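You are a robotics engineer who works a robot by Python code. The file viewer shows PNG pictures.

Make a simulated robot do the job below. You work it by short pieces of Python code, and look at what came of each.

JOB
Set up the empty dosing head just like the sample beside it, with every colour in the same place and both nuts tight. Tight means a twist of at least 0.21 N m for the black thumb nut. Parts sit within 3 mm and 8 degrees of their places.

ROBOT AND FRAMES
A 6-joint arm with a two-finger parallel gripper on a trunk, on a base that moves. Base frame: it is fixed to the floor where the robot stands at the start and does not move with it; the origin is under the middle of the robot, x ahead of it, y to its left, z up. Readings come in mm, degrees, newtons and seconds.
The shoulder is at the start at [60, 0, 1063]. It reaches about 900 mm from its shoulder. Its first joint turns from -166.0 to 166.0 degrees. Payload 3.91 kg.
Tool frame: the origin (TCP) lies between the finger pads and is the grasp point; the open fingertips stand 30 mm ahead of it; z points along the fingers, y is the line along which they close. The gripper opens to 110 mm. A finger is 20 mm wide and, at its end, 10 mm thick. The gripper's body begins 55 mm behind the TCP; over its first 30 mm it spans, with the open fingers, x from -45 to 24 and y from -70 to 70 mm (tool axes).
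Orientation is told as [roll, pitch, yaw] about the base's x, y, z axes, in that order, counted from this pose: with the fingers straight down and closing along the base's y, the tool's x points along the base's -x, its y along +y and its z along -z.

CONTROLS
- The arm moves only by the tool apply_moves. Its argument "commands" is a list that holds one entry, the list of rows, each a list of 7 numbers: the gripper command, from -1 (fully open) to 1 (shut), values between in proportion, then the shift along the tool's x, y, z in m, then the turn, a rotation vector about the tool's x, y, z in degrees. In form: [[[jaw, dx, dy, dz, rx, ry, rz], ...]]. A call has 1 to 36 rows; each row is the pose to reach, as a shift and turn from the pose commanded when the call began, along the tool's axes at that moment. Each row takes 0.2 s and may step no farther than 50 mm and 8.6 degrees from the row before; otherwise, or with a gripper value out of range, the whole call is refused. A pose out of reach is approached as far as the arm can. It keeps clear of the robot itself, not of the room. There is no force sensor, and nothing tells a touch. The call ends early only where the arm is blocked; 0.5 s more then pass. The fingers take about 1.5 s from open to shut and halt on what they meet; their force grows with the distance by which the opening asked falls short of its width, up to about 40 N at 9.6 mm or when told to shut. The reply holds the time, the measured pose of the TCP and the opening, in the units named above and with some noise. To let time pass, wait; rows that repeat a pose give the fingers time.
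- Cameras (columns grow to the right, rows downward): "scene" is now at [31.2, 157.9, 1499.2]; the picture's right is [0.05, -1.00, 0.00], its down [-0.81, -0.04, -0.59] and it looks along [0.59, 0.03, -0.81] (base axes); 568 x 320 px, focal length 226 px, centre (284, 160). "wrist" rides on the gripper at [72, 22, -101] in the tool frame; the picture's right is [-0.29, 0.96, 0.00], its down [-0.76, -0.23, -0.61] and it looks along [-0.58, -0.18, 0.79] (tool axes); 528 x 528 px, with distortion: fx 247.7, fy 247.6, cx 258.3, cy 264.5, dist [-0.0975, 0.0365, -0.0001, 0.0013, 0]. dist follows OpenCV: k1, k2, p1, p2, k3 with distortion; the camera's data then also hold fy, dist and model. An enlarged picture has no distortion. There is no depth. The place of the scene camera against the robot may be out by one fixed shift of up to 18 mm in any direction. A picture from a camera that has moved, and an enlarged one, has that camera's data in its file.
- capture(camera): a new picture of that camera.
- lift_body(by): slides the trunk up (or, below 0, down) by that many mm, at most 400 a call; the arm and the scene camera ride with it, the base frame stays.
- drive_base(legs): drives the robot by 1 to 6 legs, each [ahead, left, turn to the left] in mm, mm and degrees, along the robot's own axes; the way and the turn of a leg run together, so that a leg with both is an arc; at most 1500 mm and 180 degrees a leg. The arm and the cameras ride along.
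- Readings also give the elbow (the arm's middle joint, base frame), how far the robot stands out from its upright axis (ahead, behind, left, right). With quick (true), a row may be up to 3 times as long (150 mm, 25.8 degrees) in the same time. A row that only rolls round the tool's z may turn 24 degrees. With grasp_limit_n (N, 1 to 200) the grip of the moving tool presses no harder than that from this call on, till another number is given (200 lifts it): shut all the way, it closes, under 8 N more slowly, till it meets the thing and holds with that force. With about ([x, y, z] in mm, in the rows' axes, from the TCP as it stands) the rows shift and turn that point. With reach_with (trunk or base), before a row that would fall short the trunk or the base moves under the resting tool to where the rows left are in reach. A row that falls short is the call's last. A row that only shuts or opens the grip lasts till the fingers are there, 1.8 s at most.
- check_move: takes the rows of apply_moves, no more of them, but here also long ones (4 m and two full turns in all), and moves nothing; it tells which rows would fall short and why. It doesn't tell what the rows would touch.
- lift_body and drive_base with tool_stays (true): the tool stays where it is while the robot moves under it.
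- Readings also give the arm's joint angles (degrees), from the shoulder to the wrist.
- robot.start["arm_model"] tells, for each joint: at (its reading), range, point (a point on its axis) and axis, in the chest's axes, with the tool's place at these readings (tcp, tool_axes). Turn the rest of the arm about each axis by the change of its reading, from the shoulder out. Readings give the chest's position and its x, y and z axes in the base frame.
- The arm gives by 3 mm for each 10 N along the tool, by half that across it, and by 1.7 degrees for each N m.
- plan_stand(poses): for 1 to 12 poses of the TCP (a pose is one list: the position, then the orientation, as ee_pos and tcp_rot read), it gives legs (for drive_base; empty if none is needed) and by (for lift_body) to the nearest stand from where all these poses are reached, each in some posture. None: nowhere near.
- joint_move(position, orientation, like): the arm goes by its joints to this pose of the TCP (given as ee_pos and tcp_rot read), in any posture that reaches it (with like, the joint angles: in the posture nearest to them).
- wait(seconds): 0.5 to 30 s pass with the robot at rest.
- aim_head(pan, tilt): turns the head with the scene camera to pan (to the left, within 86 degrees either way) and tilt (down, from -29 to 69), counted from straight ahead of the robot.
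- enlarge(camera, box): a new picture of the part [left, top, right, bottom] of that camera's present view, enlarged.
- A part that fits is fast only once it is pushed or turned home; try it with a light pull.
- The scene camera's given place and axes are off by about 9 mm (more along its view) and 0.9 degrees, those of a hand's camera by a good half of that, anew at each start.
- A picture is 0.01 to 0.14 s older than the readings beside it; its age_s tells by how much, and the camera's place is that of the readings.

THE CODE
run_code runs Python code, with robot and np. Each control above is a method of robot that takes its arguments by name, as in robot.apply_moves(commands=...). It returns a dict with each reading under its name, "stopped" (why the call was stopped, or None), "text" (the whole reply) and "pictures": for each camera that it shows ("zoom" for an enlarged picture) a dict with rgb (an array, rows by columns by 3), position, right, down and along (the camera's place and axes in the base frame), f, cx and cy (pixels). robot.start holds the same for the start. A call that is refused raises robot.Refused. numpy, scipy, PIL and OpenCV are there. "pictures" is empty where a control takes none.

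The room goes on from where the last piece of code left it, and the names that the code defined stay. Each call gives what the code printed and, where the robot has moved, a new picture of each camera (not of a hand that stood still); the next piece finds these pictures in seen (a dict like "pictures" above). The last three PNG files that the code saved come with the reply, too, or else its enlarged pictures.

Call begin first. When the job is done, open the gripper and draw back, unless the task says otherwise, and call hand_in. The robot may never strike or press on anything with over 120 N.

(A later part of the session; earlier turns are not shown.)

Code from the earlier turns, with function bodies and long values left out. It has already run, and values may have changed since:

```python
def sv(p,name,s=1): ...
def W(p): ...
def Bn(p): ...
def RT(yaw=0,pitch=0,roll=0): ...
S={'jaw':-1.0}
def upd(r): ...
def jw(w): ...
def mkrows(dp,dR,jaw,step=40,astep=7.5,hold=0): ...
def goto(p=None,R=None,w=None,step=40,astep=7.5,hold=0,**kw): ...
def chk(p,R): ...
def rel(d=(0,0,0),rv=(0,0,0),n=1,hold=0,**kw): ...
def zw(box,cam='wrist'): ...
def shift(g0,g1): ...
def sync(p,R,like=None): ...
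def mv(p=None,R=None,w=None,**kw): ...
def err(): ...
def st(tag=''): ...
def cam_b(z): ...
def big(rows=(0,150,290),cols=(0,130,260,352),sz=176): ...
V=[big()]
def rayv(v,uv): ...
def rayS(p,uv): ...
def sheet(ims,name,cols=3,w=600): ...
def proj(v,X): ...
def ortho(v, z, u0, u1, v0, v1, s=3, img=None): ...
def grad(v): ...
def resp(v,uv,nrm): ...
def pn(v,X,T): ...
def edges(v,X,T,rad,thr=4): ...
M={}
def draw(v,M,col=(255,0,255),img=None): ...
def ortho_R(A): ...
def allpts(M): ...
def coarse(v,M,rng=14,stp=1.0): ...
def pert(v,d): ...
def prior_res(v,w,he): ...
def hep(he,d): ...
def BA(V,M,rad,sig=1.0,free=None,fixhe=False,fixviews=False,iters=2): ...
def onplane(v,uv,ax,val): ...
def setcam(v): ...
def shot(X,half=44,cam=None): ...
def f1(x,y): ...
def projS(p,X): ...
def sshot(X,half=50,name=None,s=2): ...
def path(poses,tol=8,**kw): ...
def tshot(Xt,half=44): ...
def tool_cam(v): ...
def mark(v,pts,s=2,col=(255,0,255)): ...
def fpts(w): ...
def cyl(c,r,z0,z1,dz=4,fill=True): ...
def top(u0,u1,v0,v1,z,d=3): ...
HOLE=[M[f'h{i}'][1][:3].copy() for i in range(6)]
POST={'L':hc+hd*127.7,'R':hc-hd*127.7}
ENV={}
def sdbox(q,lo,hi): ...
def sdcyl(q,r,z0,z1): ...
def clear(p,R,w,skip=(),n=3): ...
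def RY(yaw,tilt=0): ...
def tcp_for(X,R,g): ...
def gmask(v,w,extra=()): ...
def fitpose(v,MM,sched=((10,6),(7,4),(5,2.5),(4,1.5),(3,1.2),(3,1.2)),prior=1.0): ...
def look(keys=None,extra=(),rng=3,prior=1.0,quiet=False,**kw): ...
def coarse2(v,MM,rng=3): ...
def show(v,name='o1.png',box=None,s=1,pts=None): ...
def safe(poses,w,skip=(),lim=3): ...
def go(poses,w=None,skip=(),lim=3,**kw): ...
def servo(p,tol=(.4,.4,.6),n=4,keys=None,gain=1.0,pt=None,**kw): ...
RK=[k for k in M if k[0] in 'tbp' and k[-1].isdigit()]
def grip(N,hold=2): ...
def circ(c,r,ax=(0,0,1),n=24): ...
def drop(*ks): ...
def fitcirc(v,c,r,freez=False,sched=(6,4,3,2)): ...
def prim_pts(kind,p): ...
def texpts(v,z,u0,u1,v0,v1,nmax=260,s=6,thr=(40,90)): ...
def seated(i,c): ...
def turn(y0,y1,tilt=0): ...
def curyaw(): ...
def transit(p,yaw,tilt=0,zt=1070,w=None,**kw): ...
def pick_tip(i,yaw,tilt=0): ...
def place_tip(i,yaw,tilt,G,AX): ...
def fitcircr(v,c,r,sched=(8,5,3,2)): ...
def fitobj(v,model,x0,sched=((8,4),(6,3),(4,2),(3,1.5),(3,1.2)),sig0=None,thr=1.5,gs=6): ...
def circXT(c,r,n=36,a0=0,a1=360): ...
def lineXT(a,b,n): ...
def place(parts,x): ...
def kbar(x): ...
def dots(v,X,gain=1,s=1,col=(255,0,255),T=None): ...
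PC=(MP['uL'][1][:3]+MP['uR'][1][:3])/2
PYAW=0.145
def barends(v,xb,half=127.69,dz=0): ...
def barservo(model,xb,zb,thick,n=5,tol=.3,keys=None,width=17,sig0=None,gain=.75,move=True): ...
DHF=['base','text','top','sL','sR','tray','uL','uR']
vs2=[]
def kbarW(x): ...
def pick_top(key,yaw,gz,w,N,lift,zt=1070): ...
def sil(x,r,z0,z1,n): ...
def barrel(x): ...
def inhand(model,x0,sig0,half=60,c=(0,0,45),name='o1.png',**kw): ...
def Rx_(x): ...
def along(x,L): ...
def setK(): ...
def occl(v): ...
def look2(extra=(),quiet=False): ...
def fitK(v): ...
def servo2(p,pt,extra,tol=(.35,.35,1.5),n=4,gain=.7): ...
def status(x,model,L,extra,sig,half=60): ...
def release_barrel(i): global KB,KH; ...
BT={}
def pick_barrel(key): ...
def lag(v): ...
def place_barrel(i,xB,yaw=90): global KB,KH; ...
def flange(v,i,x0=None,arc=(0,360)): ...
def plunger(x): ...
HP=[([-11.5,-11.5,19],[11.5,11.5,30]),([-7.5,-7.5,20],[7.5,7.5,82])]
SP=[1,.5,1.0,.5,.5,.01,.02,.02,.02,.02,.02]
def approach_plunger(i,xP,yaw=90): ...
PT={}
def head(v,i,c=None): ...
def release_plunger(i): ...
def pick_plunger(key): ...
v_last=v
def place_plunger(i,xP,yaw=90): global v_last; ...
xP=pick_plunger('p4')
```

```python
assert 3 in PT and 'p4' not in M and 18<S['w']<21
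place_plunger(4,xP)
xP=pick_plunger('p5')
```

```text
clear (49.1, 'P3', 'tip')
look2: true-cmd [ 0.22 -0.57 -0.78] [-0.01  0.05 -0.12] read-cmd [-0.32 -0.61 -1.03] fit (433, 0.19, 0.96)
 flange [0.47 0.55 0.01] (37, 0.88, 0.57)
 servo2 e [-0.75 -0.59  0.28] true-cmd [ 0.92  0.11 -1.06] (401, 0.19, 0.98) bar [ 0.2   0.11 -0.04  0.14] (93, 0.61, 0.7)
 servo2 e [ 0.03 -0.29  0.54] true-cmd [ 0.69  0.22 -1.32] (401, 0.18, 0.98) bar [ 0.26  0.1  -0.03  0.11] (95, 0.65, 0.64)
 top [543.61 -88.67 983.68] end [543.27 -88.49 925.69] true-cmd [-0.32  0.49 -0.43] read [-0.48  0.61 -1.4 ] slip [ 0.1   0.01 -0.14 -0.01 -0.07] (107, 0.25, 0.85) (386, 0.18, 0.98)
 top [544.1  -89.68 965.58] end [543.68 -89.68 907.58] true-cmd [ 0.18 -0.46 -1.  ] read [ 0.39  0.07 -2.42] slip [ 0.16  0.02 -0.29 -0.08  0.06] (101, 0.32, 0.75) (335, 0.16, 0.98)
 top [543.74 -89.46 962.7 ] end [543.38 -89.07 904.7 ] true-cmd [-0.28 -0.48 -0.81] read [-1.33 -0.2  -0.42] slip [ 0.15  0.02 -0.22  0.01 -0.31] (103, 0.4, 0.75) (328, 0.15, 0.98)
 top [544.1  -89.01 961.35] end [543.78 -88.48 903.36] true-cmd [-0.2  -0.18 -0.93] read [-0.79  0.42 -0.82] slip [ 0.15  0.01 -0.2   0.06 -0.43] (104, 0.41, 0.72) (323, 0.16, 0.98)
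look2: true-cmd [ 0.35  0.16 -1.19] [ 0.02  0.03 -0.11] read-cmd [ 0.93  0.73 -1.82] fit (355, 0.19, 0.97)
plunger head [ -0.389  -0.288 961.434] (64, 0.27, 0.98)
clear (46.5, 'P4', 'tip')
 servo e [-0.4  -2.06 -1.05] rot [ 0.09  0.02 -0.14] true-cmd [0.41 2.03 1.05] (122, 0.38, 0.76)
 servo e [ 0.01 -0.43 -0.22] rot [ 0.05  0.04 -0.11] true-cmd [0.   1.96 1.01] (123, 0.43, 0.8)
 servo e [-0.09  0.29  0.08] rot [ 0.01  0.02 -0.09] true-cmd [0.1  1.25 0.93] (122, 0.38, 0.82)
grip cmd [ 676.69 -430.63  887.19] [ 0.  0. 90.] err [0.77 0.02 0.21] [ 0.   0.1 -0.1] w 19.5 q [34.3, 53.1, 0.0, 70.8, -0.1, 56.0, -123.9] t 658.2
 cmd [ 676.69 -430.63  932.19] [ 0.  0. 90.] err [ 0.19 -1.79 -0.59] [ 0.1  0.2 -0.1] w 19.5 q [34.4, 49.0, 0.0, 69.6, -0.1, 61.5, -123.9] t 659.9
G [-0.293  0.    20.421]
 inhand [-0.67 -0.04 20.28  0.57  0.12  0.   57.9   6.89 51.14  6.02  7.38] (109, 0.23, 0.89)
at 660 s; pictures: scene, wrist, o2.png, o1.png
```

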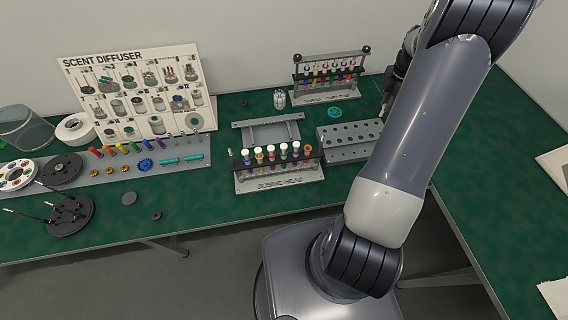

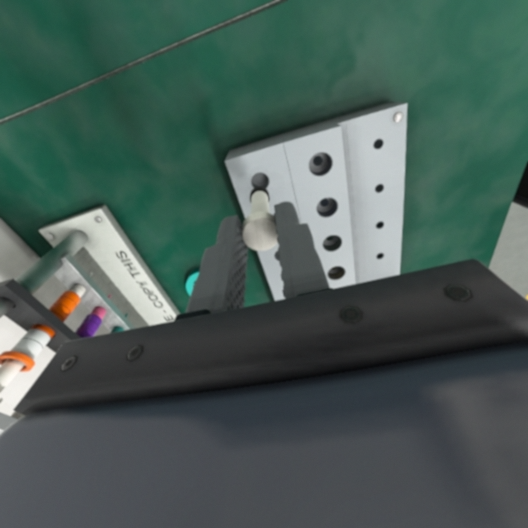

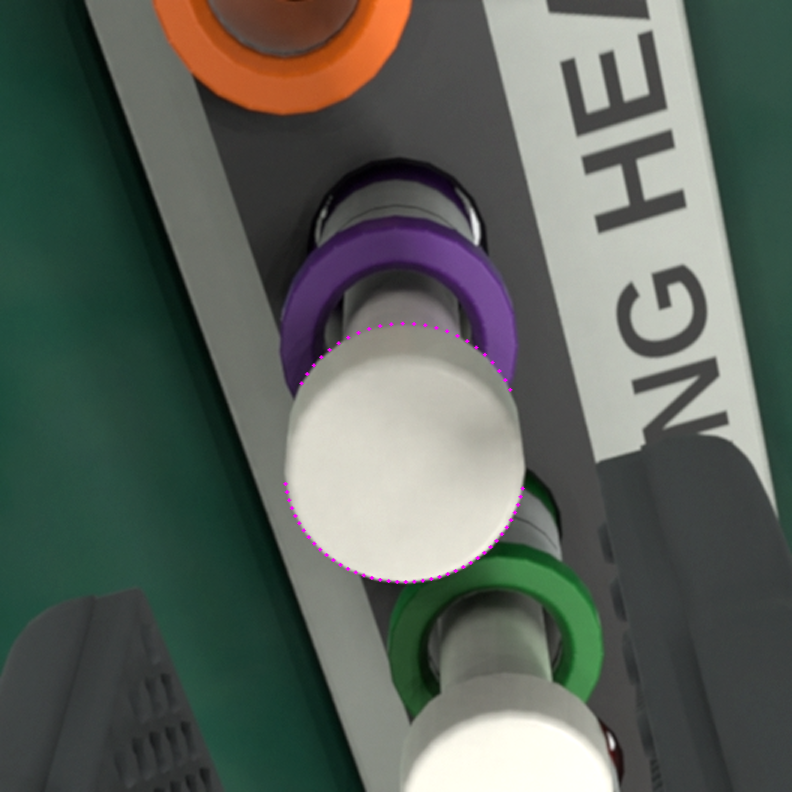

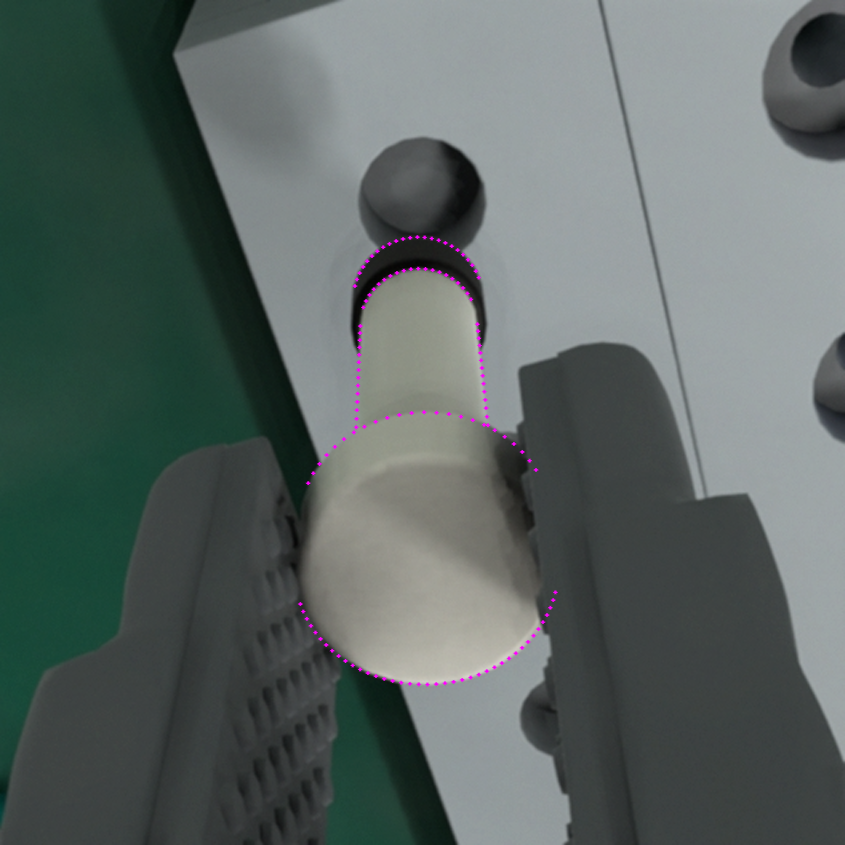

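```python
place_plunger(5,xP,72)
transit([585,-40,1075],0,0,zt=1075,w=110)
vB=look2()
for i in range(6): x,q,_=head(vB,i);print(i,(x-np.r_[HOLE[i][:2],0]).round(2),q)
sv(vB['img'],'o1.png')
z=sshot([544,-35,890],58,'o3.png')
```

```text
clear (30.8, 'postR', 'tip')
look2: true-cmd [ 1.2   0.41 -0.21] [ 0.01 -0.19 -0.08] read-cmd [ 1.24 -0.4  -0.08] fit (504, 0.21, 0.98)
 flange [ 0.12 -0.24 -0.  ] (37, 0.16, 0.89)
 servo2 e [0.98 0.79 0.01] true-cmd [ 0.   -0.44 -0.22] (479, 0.21, 0.98) bar [-0.14 -0.12  0.02  0.08] (52, 0.55, 0.67)
 servo2 e [ 0.56 -0.02 -0.25] true-cmd [-0.26 -0.19  0.05] (481, 0.21, 0.98) bar [-0.12 -0.18  0.02  0.08] (54, 0.6, 0.61)
 servo2 e [ 0.5  -0.01 -0.32] true-cmd [-0.58 -0.21  0.12] (481, 0.21, 0.98) bar [-0.1  -0.18  0.01  0.08] (53, 0.58, 0.57)
 servo2 e [-0.53  0.63  0.01] true-cmd [ 0.09 -0.79 -0.22] (483, 0.21, 0.98) bar [-0.11 -0.11  0.01  0.07] (54, 0.58, 0.69)
 servo2 e [-0.03 -0.38  0.58] true-cmd [-0.02 -0.25 -0.78] (481, 0.21, 0.98) bar [-0.1  -0.17  0.02  0.07] (52, 0.49, 0.69)
 top [ 544.64 -124.64  983.55] end [ 545.51 -124.88  925.56] true-cmd [ 0.32 -0.39 -0.09] read [ 0.   -0.81 -0.28] slip [ 0.12  0.15 -0.24  0.14 -0.16] (108, 0.22, 0.91) (478, 0.22, 0.98)
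 top [ 545.13 -123.7   965.86] end [ 545.43 -124.89  907.87] true-cmd [ 0.86  0.59 -0.49] read [ 1.06  1.68 -0.12] slip [ 0.18  0.19 -0.51 -0.1   0.93] (100, 0.43, 0.73) (475, 0.2, 0.97)
 top [ 544.62 -124.85  962.7 ] end [ 545.37 -125.31  904.71] true-cmd [ 0.49 -0.13 -0.37] read [-0.08 -1.06 -0.62] slip [ 0.09  0.15 -0.23  0.09  0.08] (102, 0.43, 0.75) (471, 0.2, 0.98)
 top [ 544.49 -125.02  961.72] end [ 545.43 -125.25  903.73] true-cmd [ 0.28 -0.13 -0.07] read [ 0.67 -0.44 -0.02] slip [ 0.07  0.15 -0.15  0.19 -0.19] (104, 0.37, 0.7) (468, 0.19, 0.97)
 top [ 544.49 -125.25  961.03] end [ 545.44 -125.3   903.04] true-cmd [ 0.16 -0.28  0.49] read [ 0.56 -0.02  1.28] slip [ 0.05  0.13 -0.1   0.21 -0.39] (102, 0.33, 0.74) (466, 0.21, 0.98)
look2: true-cmd [-0.16  0.13  0.04] [-0.02 -0.12 -0.08] read-cmd [ 0.44 -0.62  0.09] fit (384, 0.21, 0.97)
plunger head [  0.888  -0.512 961.548] (64, 0.2, 0.98)
look2: true-cmd [ 0.1  -0.29 -0.53] [-0.06  0.1  -0.08] read-cmd [ 0.17 -0.73 -0.3 ] fit (728, 0.15, 0.96)
0 [ -0.28  -0.27 961.54] (63, 0.19, 0.95)
1 [ -0.27  -0.16 961.34] (64, 0.28, 0.97)
2 [  0.     0.38 961.37] (64, 0.22, 1.0)
3 [ -0.3   -0.05 961.48] (64, 0.16, 0.98)
4 [ -0.28   0.52 961.5 ] (63, 0.17, 0.98)
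5 [  0.71   0.27 961.54] (63, 0.24, 1.0)
at 681 s; pictures: scene, wrist, o2.png, o1.png, o3.png
```

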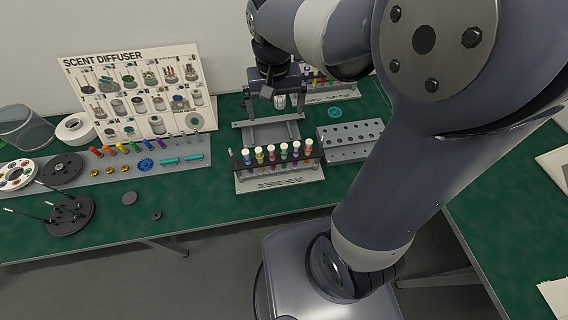

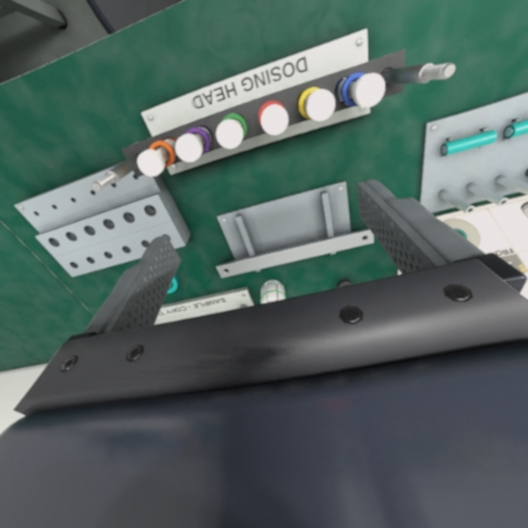

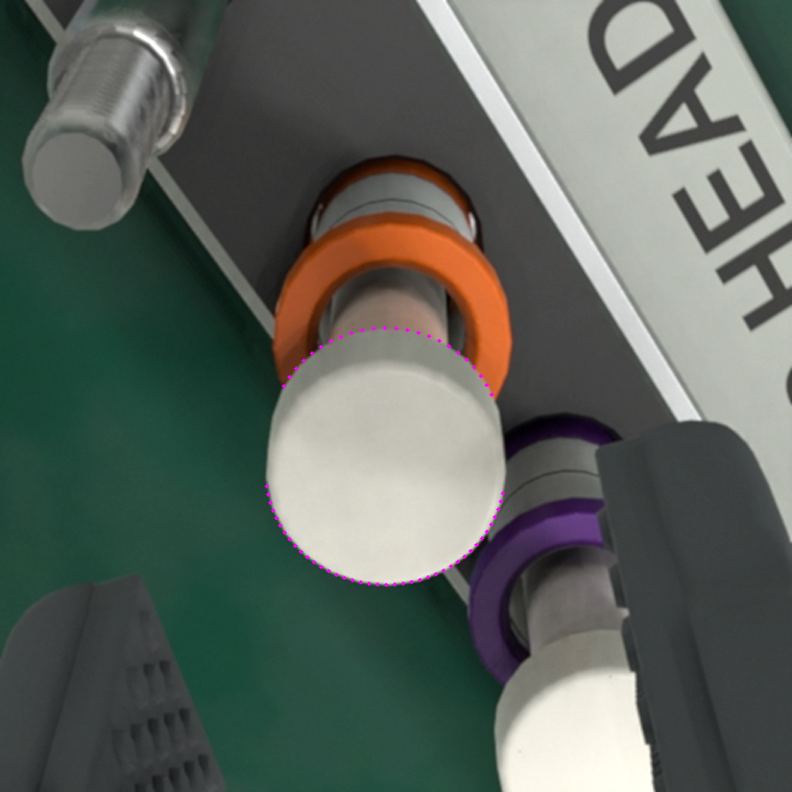

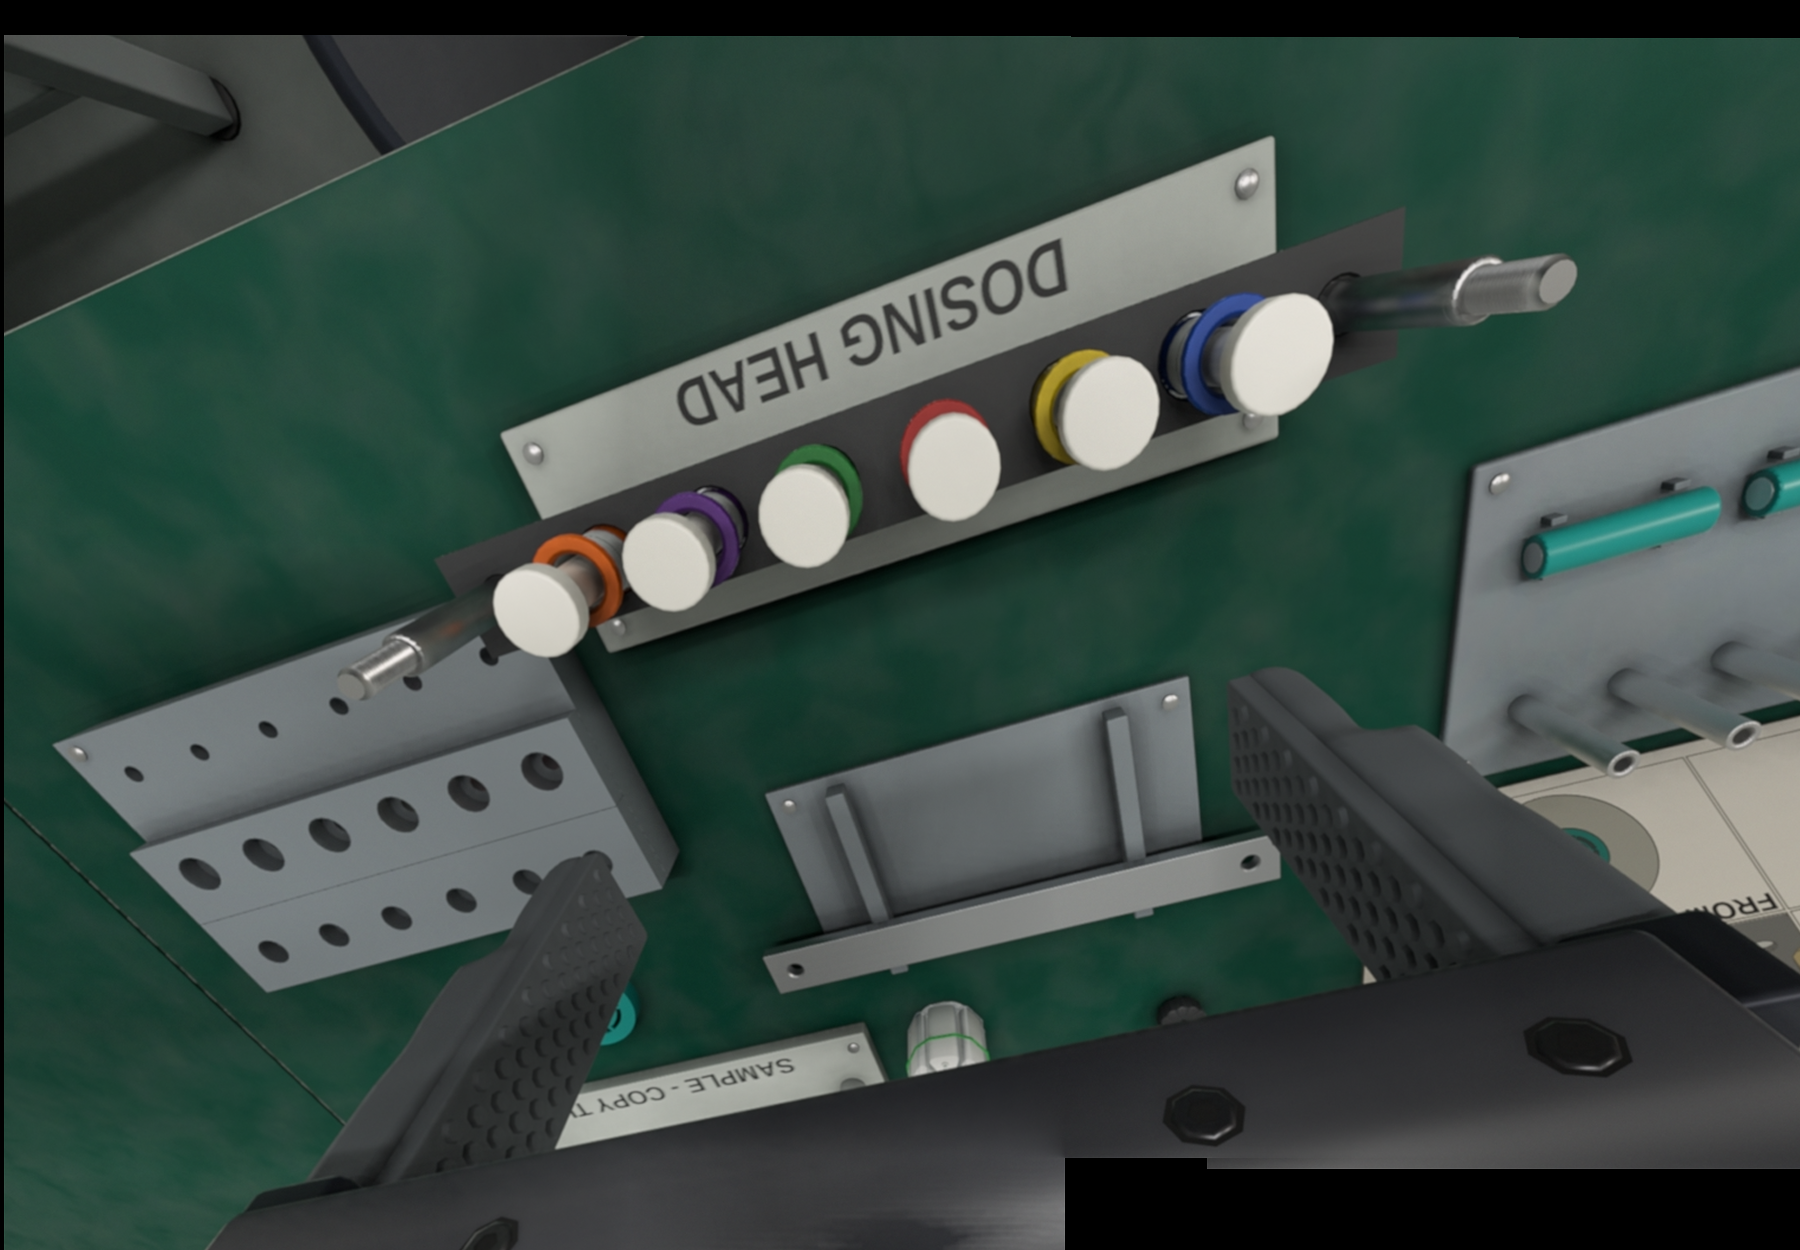

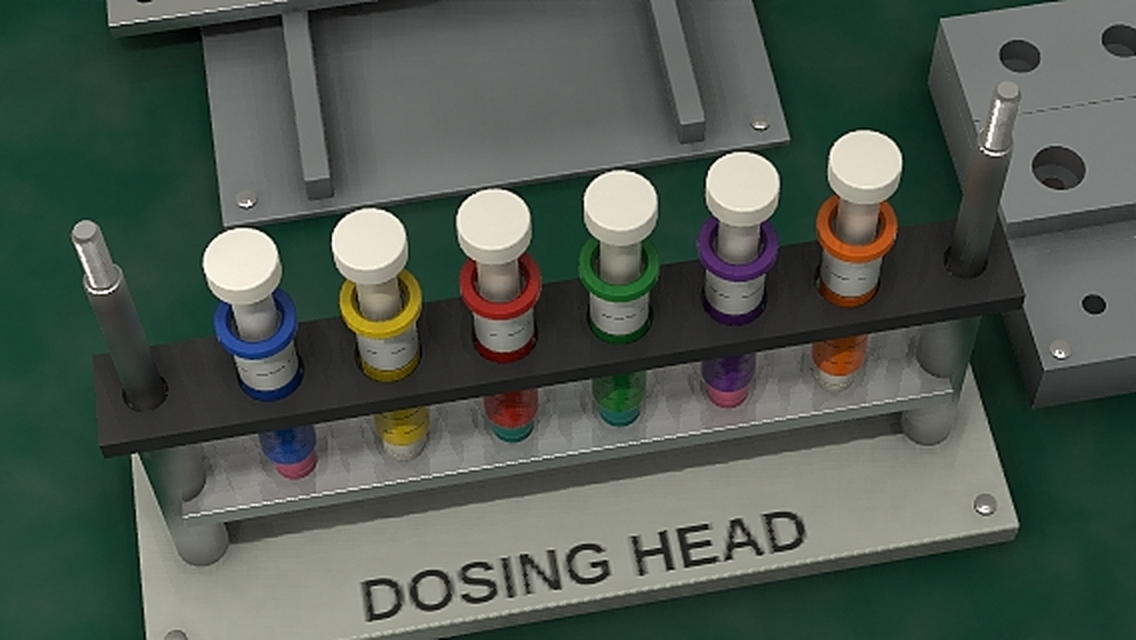

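```python
ENV['sample']=np.vstack([top(847,939,-443,-143,792,8),top(876,911,-437,-149,898,6),top(878,909,-437,-149,971,6),cyl((893.5,-165),16,971,987),cyl((893.5,-421),16,971,987),cyl((893.5,-165),9,792,971)])
c=onplane(V[14],(603/.7,655/.7),2,830);print(c);ENV['jar']=cyl(c,28,782,860)
# rails of the tray as extra landmarks
for uv in[(1128,862),(1144,858),(1107,712),(1123,708),(826,790),(842,786)]: print(onplane(vB,uv,2,797.8))
sc_=(M['sL'][1][:3]+M['sR'][1][:3])/2;sc_[2]=806.1;sd=M['sL'][1][:2]-M['sR'][1][:2];syaw=np.degrees(np.arctan2(-sd[0],sd[1]));print(sc_,syaw,M['top'])
TK=['top','sL','sR','tray','base']+RK
print(transit([*sc_[:2],850],90+syaw+.1,0,w=44,zt=1075))
v=servo([*sc_[:2],850],keys=TK,tol=(.6,.6,1),n=2);show(v,s=.8)
```

```text
[868.065 -93.572 830.   ]
[765.378  32.618 797.8  ]
[765.277  41.141 797.8  ]
[679.547  32.703 797.8  ]
[679.725  40.256 797.8  ]
[ 680.245 -109.499  797.8  ]
[ 680.432 -100.988  797.8  ]
[778.363 -34.753 806.1  ] 0.18734902833183598 ['r', array([778.429, -34.876, 806.104,  14.16 , 142.794,   0.237])]
(21.4, 'jar', 'fing')
 servo e [ 0.31  0.   -0.65] rot [-0.02  0.05 -0.12] true-cmd [-0.31 -0.    0.65] (65, 0.51, 0.83)
at 689 s; pictures: scene, wrist, o1.png
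```

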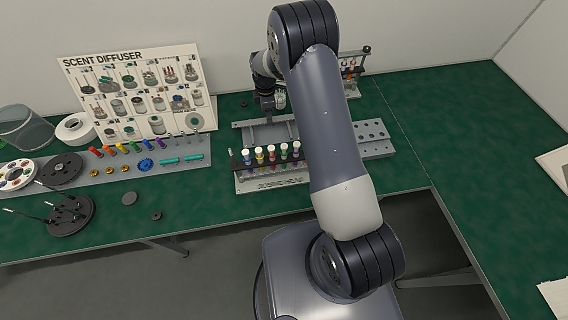

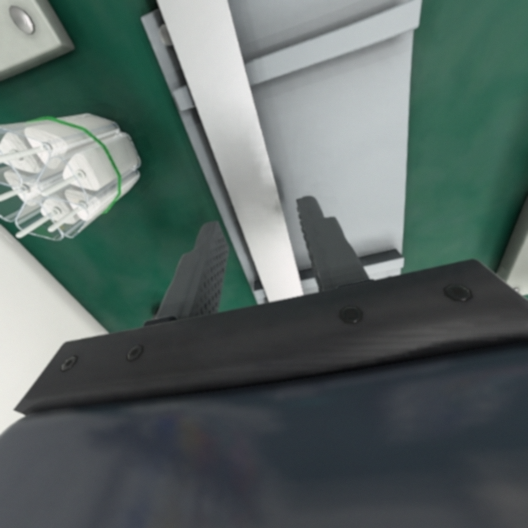

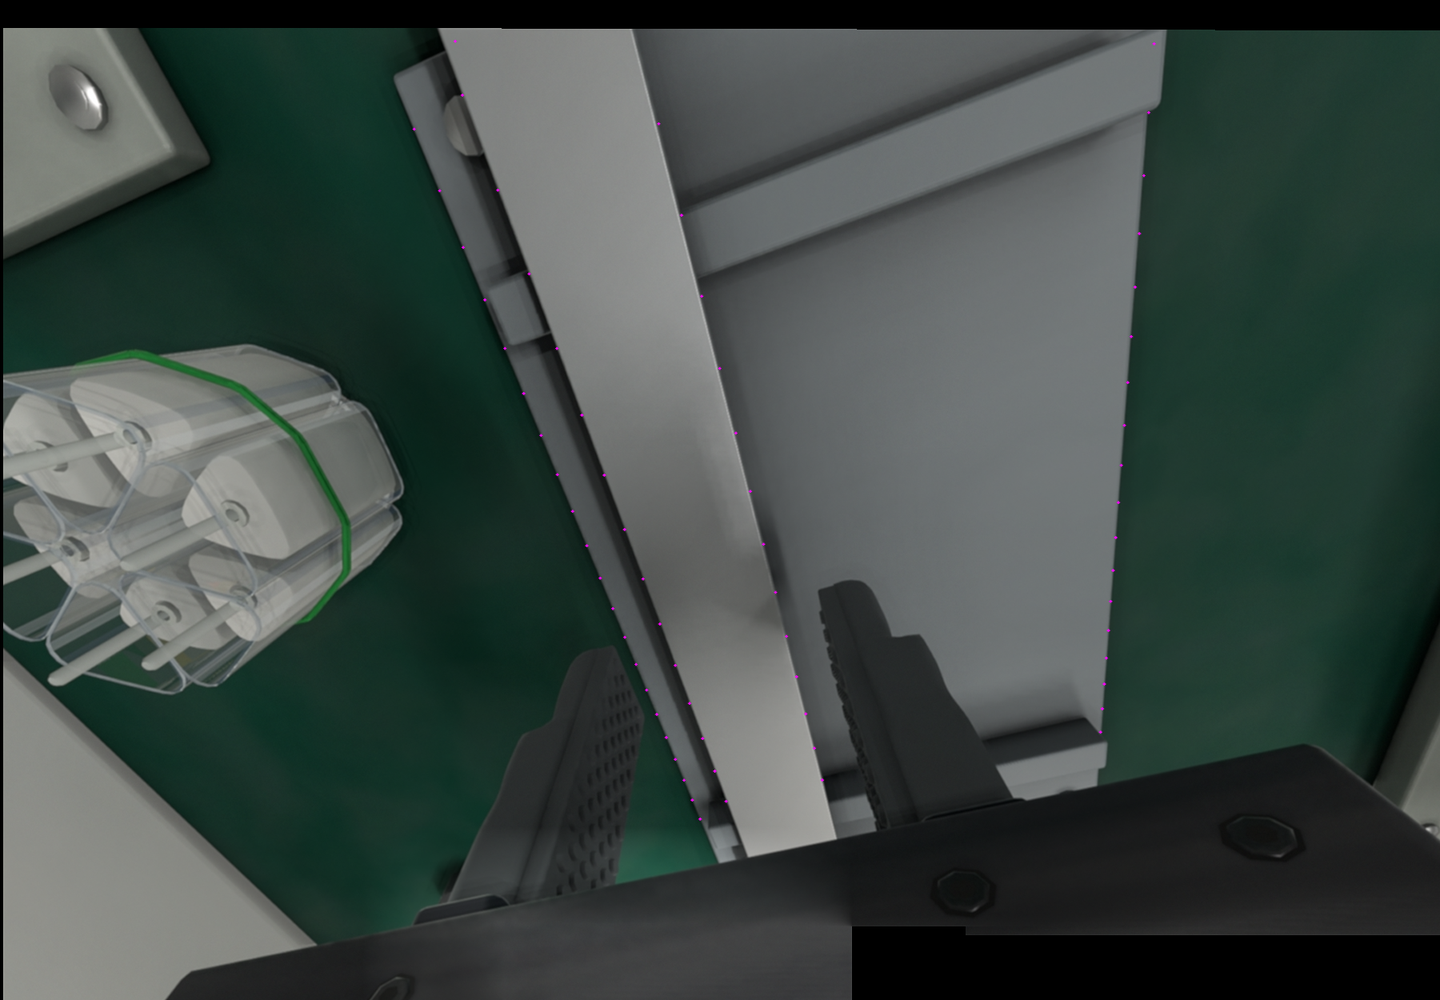

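```python
MR={'rl1':['l',np.array([725,36.9,798,4.0,40,157.08+.26])],'rl2':['l',np.array([725,-105.2,798,4.0,40,157.08+.26])]}
VV=[V[i] for i in(0,2,5,6,10,11,13,14)]+vs2+[dict(vB,mask=vB['mask0'])]
for rad,sig in[(4,2.5),(3,2),(3,1.5),(2.5,1.2)]: r_=BA(VV,MR,rad,sig,fixhe=True,fixviews=True)
print(r_,MR);M.update(MR);TK+=['rl1','rl2'];DHF+=['rl1','rl2']
v=servo([*sc_[:2],850],keys=TK,tol=(.6,.6,1),n=2)
mv(S['c']+[0,0,-25],step=8,hold=2)
v=servo([*sc_[:2],824.5],keys=TK,tol=(.5,.8,1),n=3);vg0=v
show(v,'o1.png',s=.8)
print('centre in tool',(sc_-v['pt'])@v['Rt'])
```

```text
(788, np.float64(0.19545250028353067), np.float64(0.9543147208121827)) {'rl1': ['l', array([725.773,  36.83 , 797.589,   4.977,  40.058, 157.532])], 'rl2': ['l', array([ 725.021, -106.766,  797.605,    4.934,   39.857,  157.419])]}
 servo e [ 0.31  0.3  -0.48] rot [-0.01  0.04 -0.08] true-cmd [-0.31 -0.3   0.48] (117, 0.68, 0.65)
 servo e [ 1.18  0.49 -1.03] rot [-0.01  0.1  -0.12] true-cmd [-1.18 -0.49  0.53] (94, 0.53, 0.73)
 servo e [-0.57  0.07 -0.2 ] rot [-0.03  0.04 -0.12] true-cmd [-0.32 -0.44  0.47] (94, 0.61, 0.69)
 servo e [-0.24  0.31 -0.25] rot [-0.04  0.03 -0.12] true-cmd [-0.22 -0.68  0.52] (94, 0.54, 0.7)
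centre in tool [-0.321  0.231 18.648]
at 692 s; pictures: scene, wrist, o1.png
```

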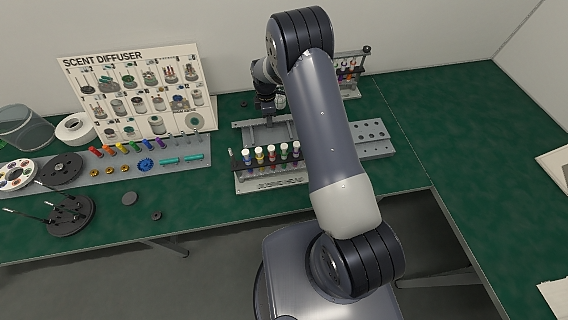

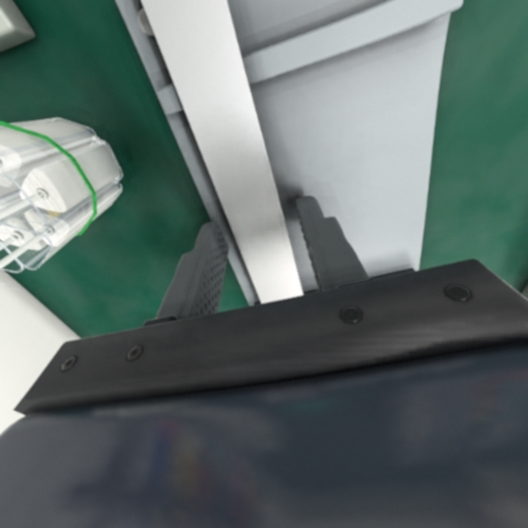

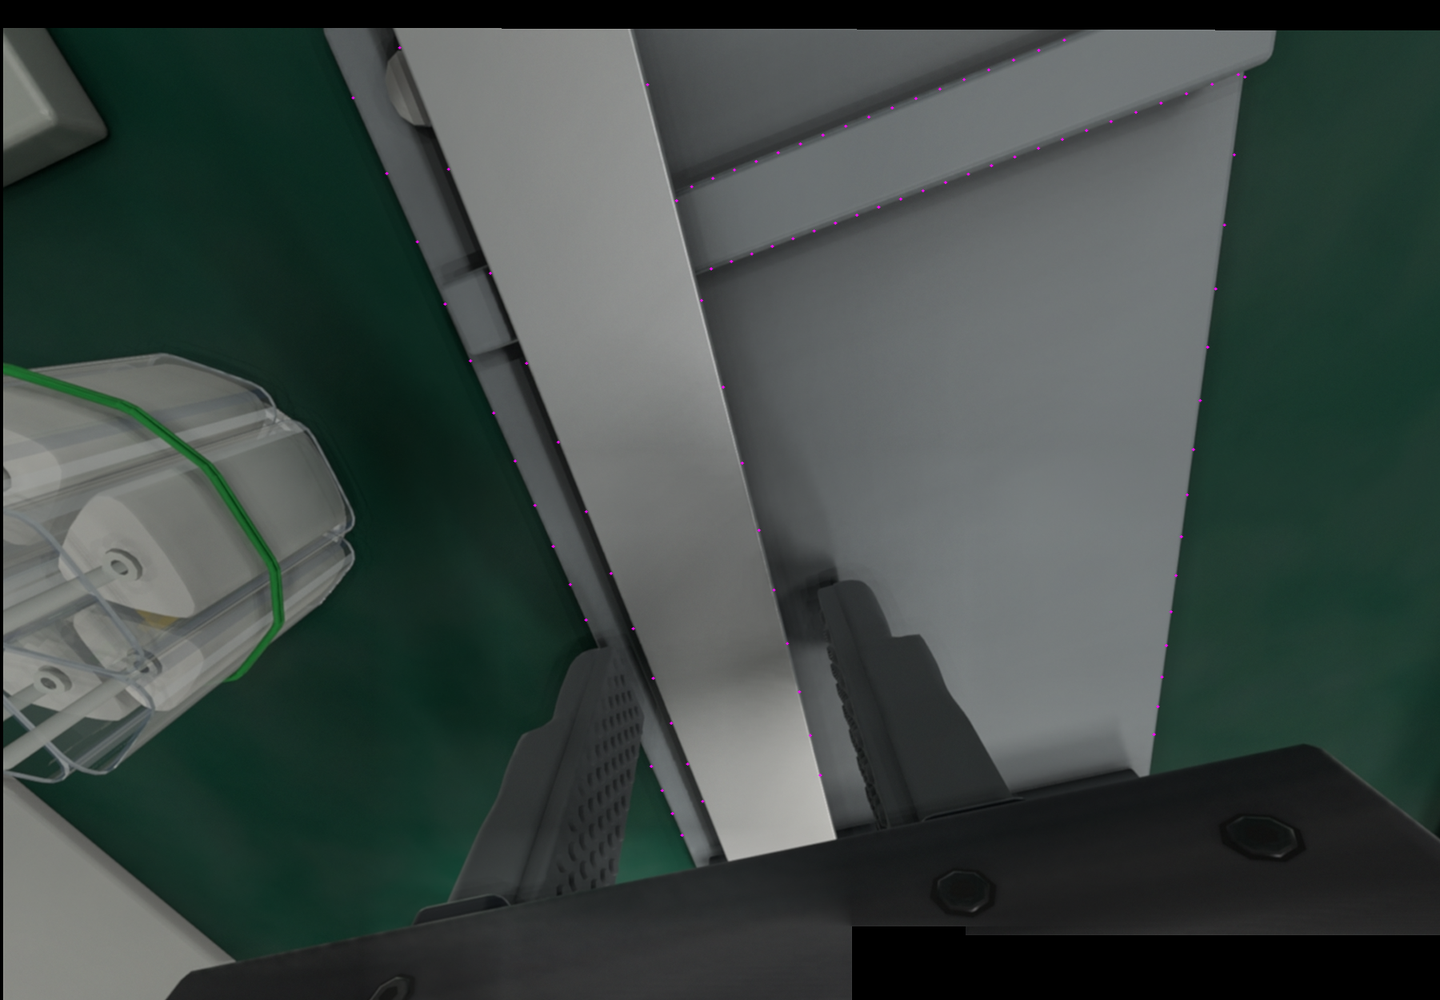

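```python
grip(40)
vg=look(TK);gs=(sc_-vg['pt'])@vg['Rt'];print(gs)
mv(S['c']+[0,0,40],step=8,hold=2);st()
drop('top','sL','sR');DHF=[k for k in DHF if k in M]
def sbar(x): return place([lineXT([-45,-x[6],0],[98,-x[6],0],70),lineXT([-45,x[6],0],[98,x[6],0],70)],x)
vh=look(DHF,extra=[([-150,-15,17],[150,15,28])]);th=tool_cam(vh);th['mask']=gmask(vh,S['w'])
xs,q=fitobj(th,sbar,[gs[0],0,gs[2],0,0,0,14.0],sig0=[.01,1,.3,.3,.5,1,.1]);print(xs,q)
SS=[.01,1,.3,.2,.3,.5,.02]
mv([*S['c'][:2],1045],step=25);mv([PC[0],PC[1]-.5,1045],RY(90+PYAW+.1),step=20);mv(S['c']+[0,0,-25],step=10,hold=2)
v,xs=barservo(sbar,xs,992,8,tol=.45,sig0=SS,keys=DHF+RK,width=15,n=4,gain=.65);show(v,'o1.png',s=.8)
a=sshot([*POST['L'][:2],990],24)['rgb'];b=sshot([*POST['R'][:2],990],24)['rgb'];sv(np.hstack([a,b]),'o2.png',1.5)
```

```text
grip cmd [778.82 -34.38 824.23] [ 0.    0.   90.29] err [ 0.89 -1.75 -1.03] [-0.    0.3  -0.09] w 27.6 q [-9.5, 62.1, 0.0, 65.8, 0.2, 52.3, -80.4] t 693.1
look: true-cmd [-0.74 -0.76  0.53] [-0.01  0.04 -0.13] read-cmd [ 0.89 -1.75 -1.03] fit (85, 0.24, 0.78)
[-0.394 -0.292 18.659]
 cmd [778.82 -34.38 864.23] [ 0.    0.   90.29] err [-0.41  0.46 -0.33] [ 0.1   0.3  -0.19] w 27.6 q [-9.5, 57.9, 0.0, 66.1, 0.4, 56.2, -80.6] t 694.8
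look: true-cmd [-0.77 -0.34  0.02] [-0.01  0.03 -0.06] read-cmd [-0.41  0.46 -0.33] fit (80, 0.38, 0.84)
[-0.394 -0.098 18.692 -0.01   0.034 -0.069 13.969] (89, 0.07, 0.98)
 bar eL [-0.49  0.04] eR [-0.7   0.02] zbot [993.22 992.71] yaw -0.046 | xb [-0.39 -0.06 18.72 -0.01 -0.02 -0.1 ] (89, 0.08, 0.96) (429, 0.16, 1.0) true-cmd [ 0.62  0.04 -0.31]
 bar eL [0.23 0.14] eR [-0.03  0.12] zbot [992.52 991.99] yaw -0.059 | xb [-0.39 -0.06 18.71 -0.01 -0.03 -0.11] (89, 0.08, 0.96) (427, 0.15, 0.99) true-cmd [ 0.32 -0.06 -0.4 ]
at 702 s; pictures: scene, wrist, o1.png, o2.png
```

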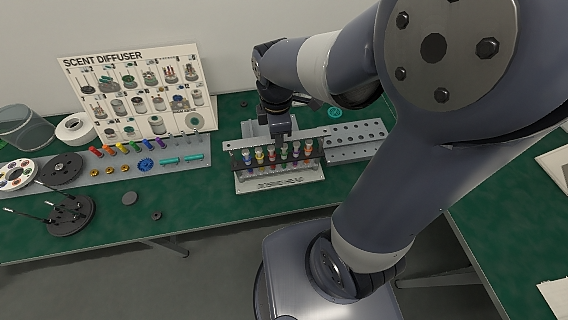

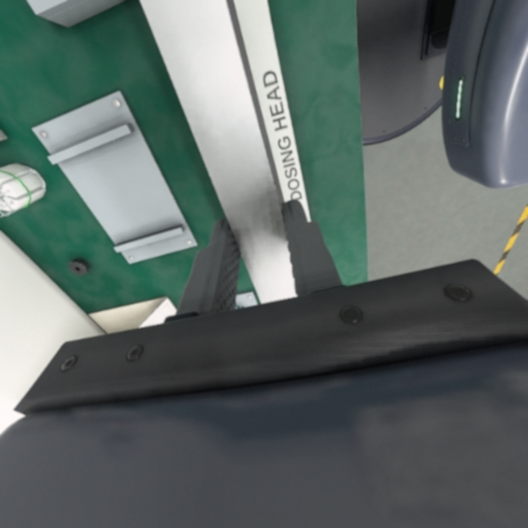

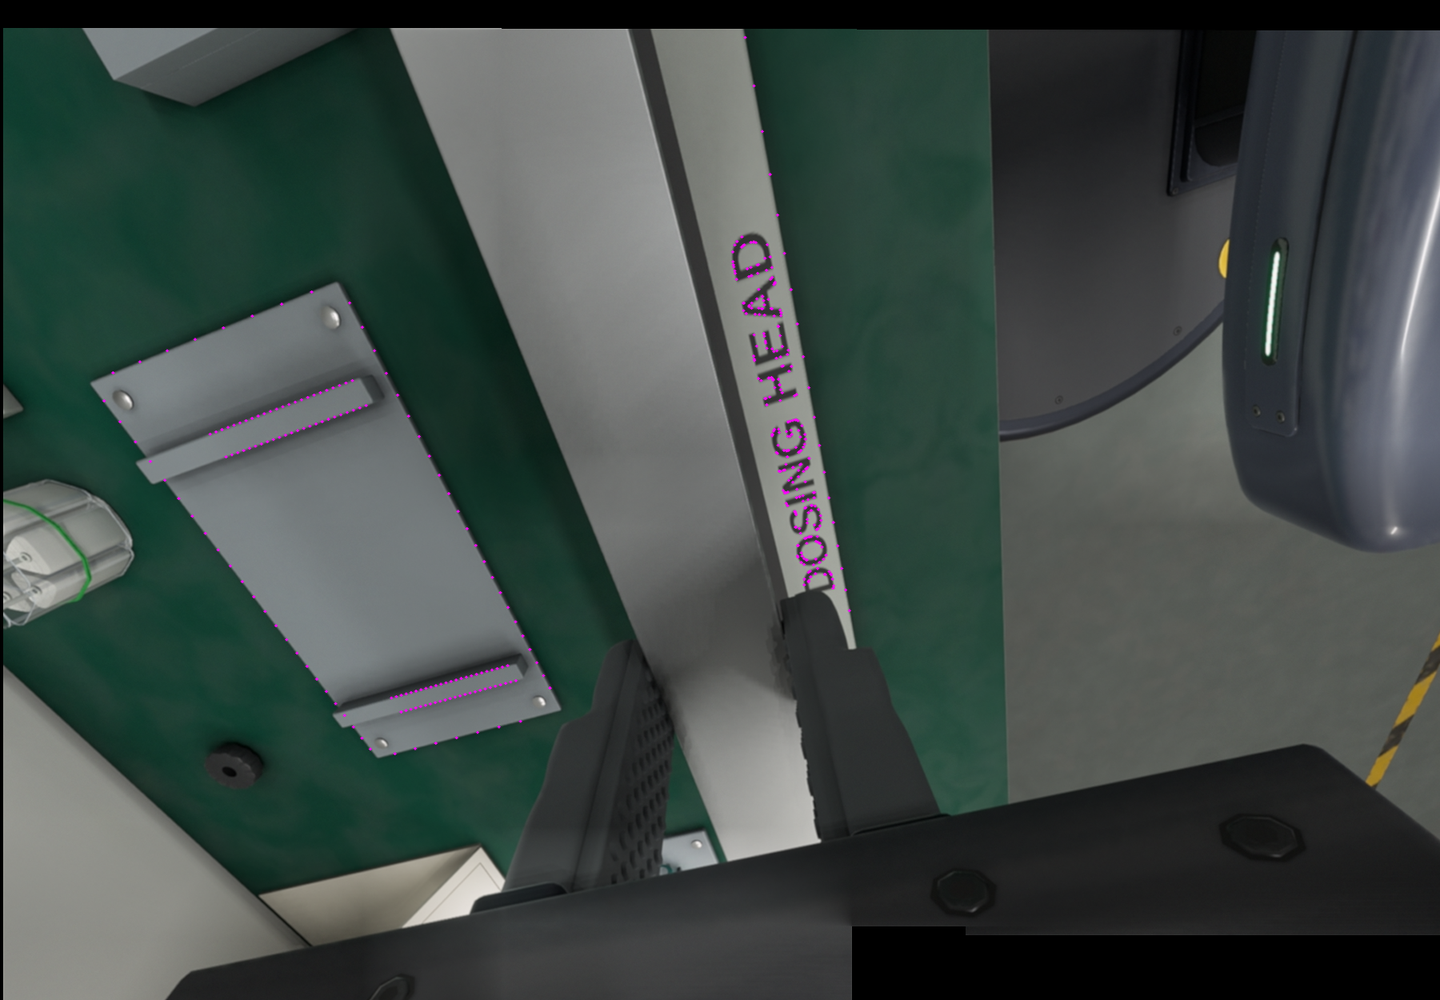

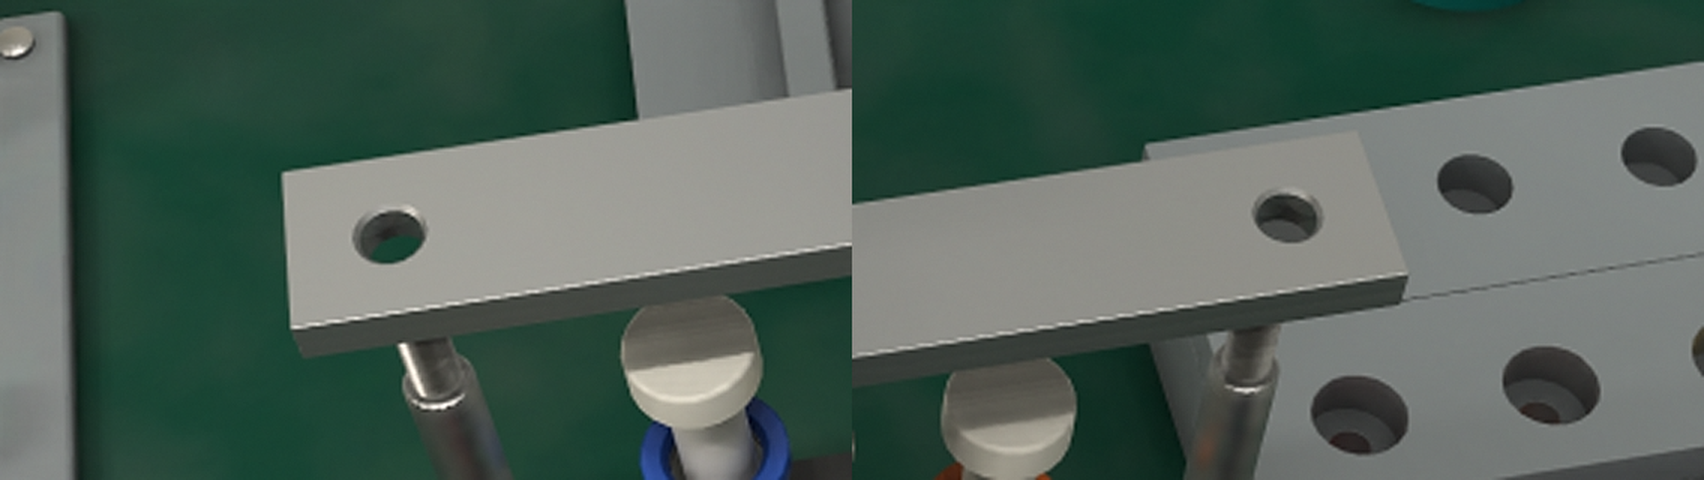

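```python
def sstat():
    global v,xs
    v,xs=barservo(sbar,xs,0,8,sig0=SS,keys=DHF+RK,width=15,move=False);return v
mv(S['c']+[0,0,-3.5],step=1.5,hold=2)
v,xs=barservo(sbar,xs,988.8,8,tol=.7,sig0=SS,keys=DHF+RK,width=15,n=2,gain=.6)
for dz in(-3,-2.5,-3):
    mv(S['c']+[0,0,dz],step=1,hold=2);sstat()
    if lag(v)>1.5 or abs(xs[4])>.5: print('caught');break
a=sshot([*POST['L'][:2],985],24)['rgb'];b=sshot([*POST['R'][:2],985],24)['rgb'];sv(np.hstack([a,b]),'o2.png',1.5)
```

```text
bar eL [ 0.13 -0.39] eR [-0.12 -0.41] zbot [989.58 988.75] yaw -0.056 | xb [-0.39 -0.06 18.71 -0.01 -0.04 -0.11] (89, 0.08, 0.96) (427, 0.16, 1.0) true-cmd [0.41 0.44 0.  ]
 bar eL [ 0.25 -0.44] eR [-0.02 -0.47] zbot [986.33 985.44] yaw -0.061 | xb [-0.39 -0.06 18.7  -0.01 -0.05 -0.11] (89, 0.08, 0.96) (426, 0.16, 1.0) true-cmd [ 0.31  0.49 -0.29]
 bar eL [ 0.33 -0.25] eR [ 0.1  -0.27] zbot [983.76 982.93] yaw -0.05 | xb [-0.39 -0.06 18.7  -0.01 -0.05 -0.11] (89, 0.07, 0.96) (424, 0.15, 1.0) true-cmd [ 0.21  0.3  -0.33]
 bar eL [ 1.   -0.58] eR [ 0.72 -0.61] zbot [981.01 980.02] yaw -0.063 | xb [-0.39 -0.05 18.69 -0.01 -0.06 -0.11] (89, 0.08, 0.96) (420, 0.15, 1.0) true-cmd [-0.41  0.62 -0.17]
at 707 s; pictures: scene, wrist, o2.png
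```

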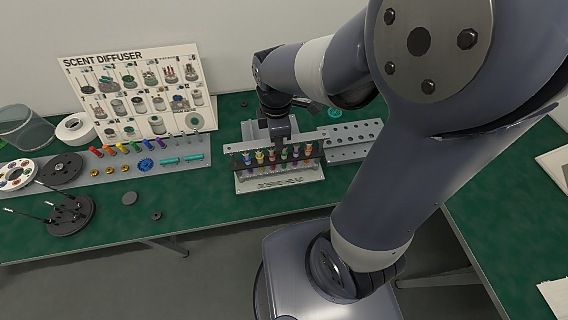

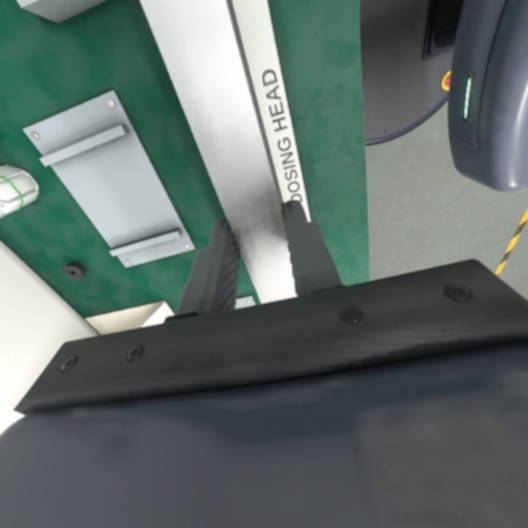

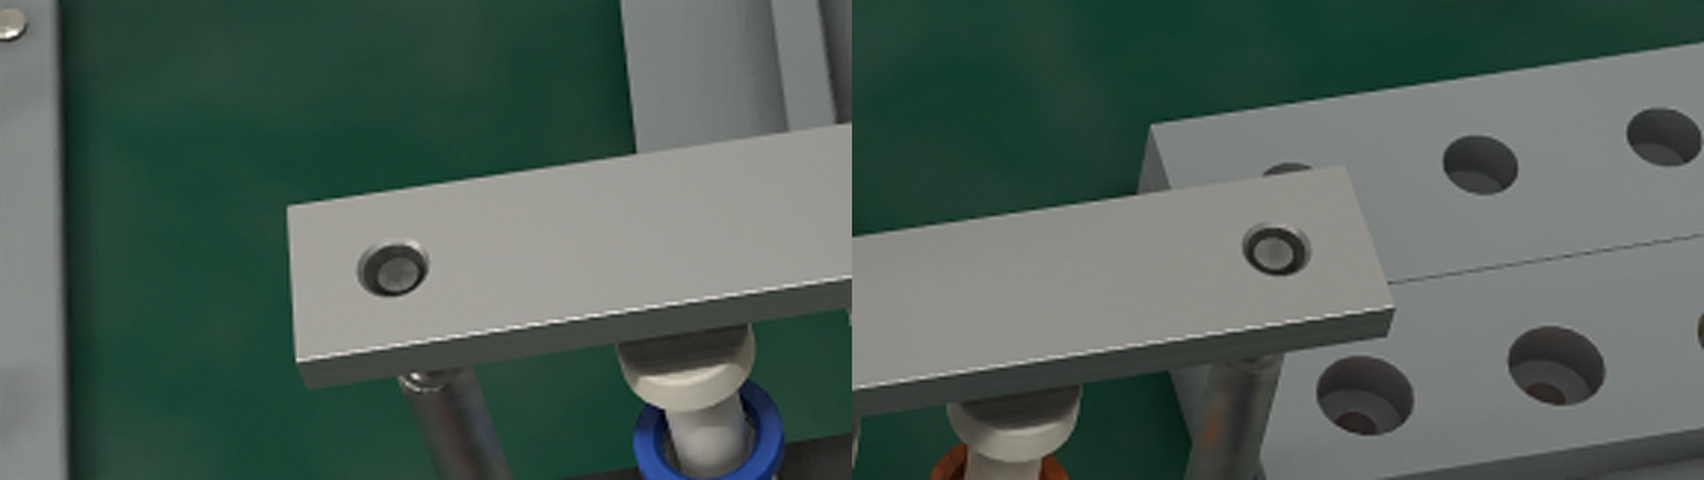

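```python
mv(S['c']+[.3,-.3,-8],step=2,hold=2);sstat()
mv(S['c']+[0,0,-7],step=2,hold=2);sstat()
for k in range(5):
    mv(S['c']+[0,0,-1.5],step=1.5,hold=2);sstat()
    if lag(v)>1.0: break
a=sshot([*POST['L'][:2],970],24)['rgb'];b=sshot([*POST['R'][:2],970],24)['rgb'];sv(np.hstack([a,b]),'o2.png',1.5)
```

```text
bar eL [ 0.54 -0.19] eR [ 0.21 -0.21] zbot [972.57 971.61] yaw -0.074 | xb [-0.39 -0.06 18.69 -0.01 -0.07 -0.11] (89, 0.08, 0.96) (414, 0.14, 1.0) true-cmd [-0.23  0.53 -0.59]
 bar eL [0.57 0.09] eR [0.27 0.07] zbot [966.19 965.26] yaw -0.068 | xb [-0.39 -0.05 18.68 -0.01 -0.07 -0.12] (89, 0.08, 0.96) (412, 0.13, 1.0) true-cmd [-0.29  0.26  0.04]
 bar eL [ 0.01 -0.07] eR [-0.26 -0.1 ] zbot [964.41 963.42] yaw -0.059 | xb [-0.39 -0.05 18.68 -0.01 -0.08 -0.12] (89, 0.08, 0.96) (413, 0.16, 1.0) true-cmd [ 0.26  0.42 -0.27]
 bar eL [-0.09  0.19] eR [-0.38  0.17] zbot [963.39 962.45] yaw -0.066 | xb [-0.39 -0.05 18.68 -0.01 -0.08 -0.12] (89, 0.08, 0.96) (414, 0.16, 1.0) true-cmd [0.36 0.16 0.23]
 bar eL [ 0.43 -0.06] eR [ 0.06 -0.08] zbot [961.79 960.99] yaw -0.083 | xb [-0.39 -0.05 18.67 -0.01 -0.07 -0.13] (89, 0.08, 0.96) (412, 0.15, 1.0) true-cmd [-0.11  0.42  0.19]
 bar eL [ 0.39 -0.15] eR [ 0.11 -0.17] zbot [961.49 960.68] yaw -0.062 | xb [-0.39 -0.05 18.67 -0.01 -0.07 -0.13] (89, 0.07, 0.96) (412, 0.16, 1.0) true-cmd [-0.14  0.51  1.38]
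at 712 s; pictures: scene, wrist, o2.png
```

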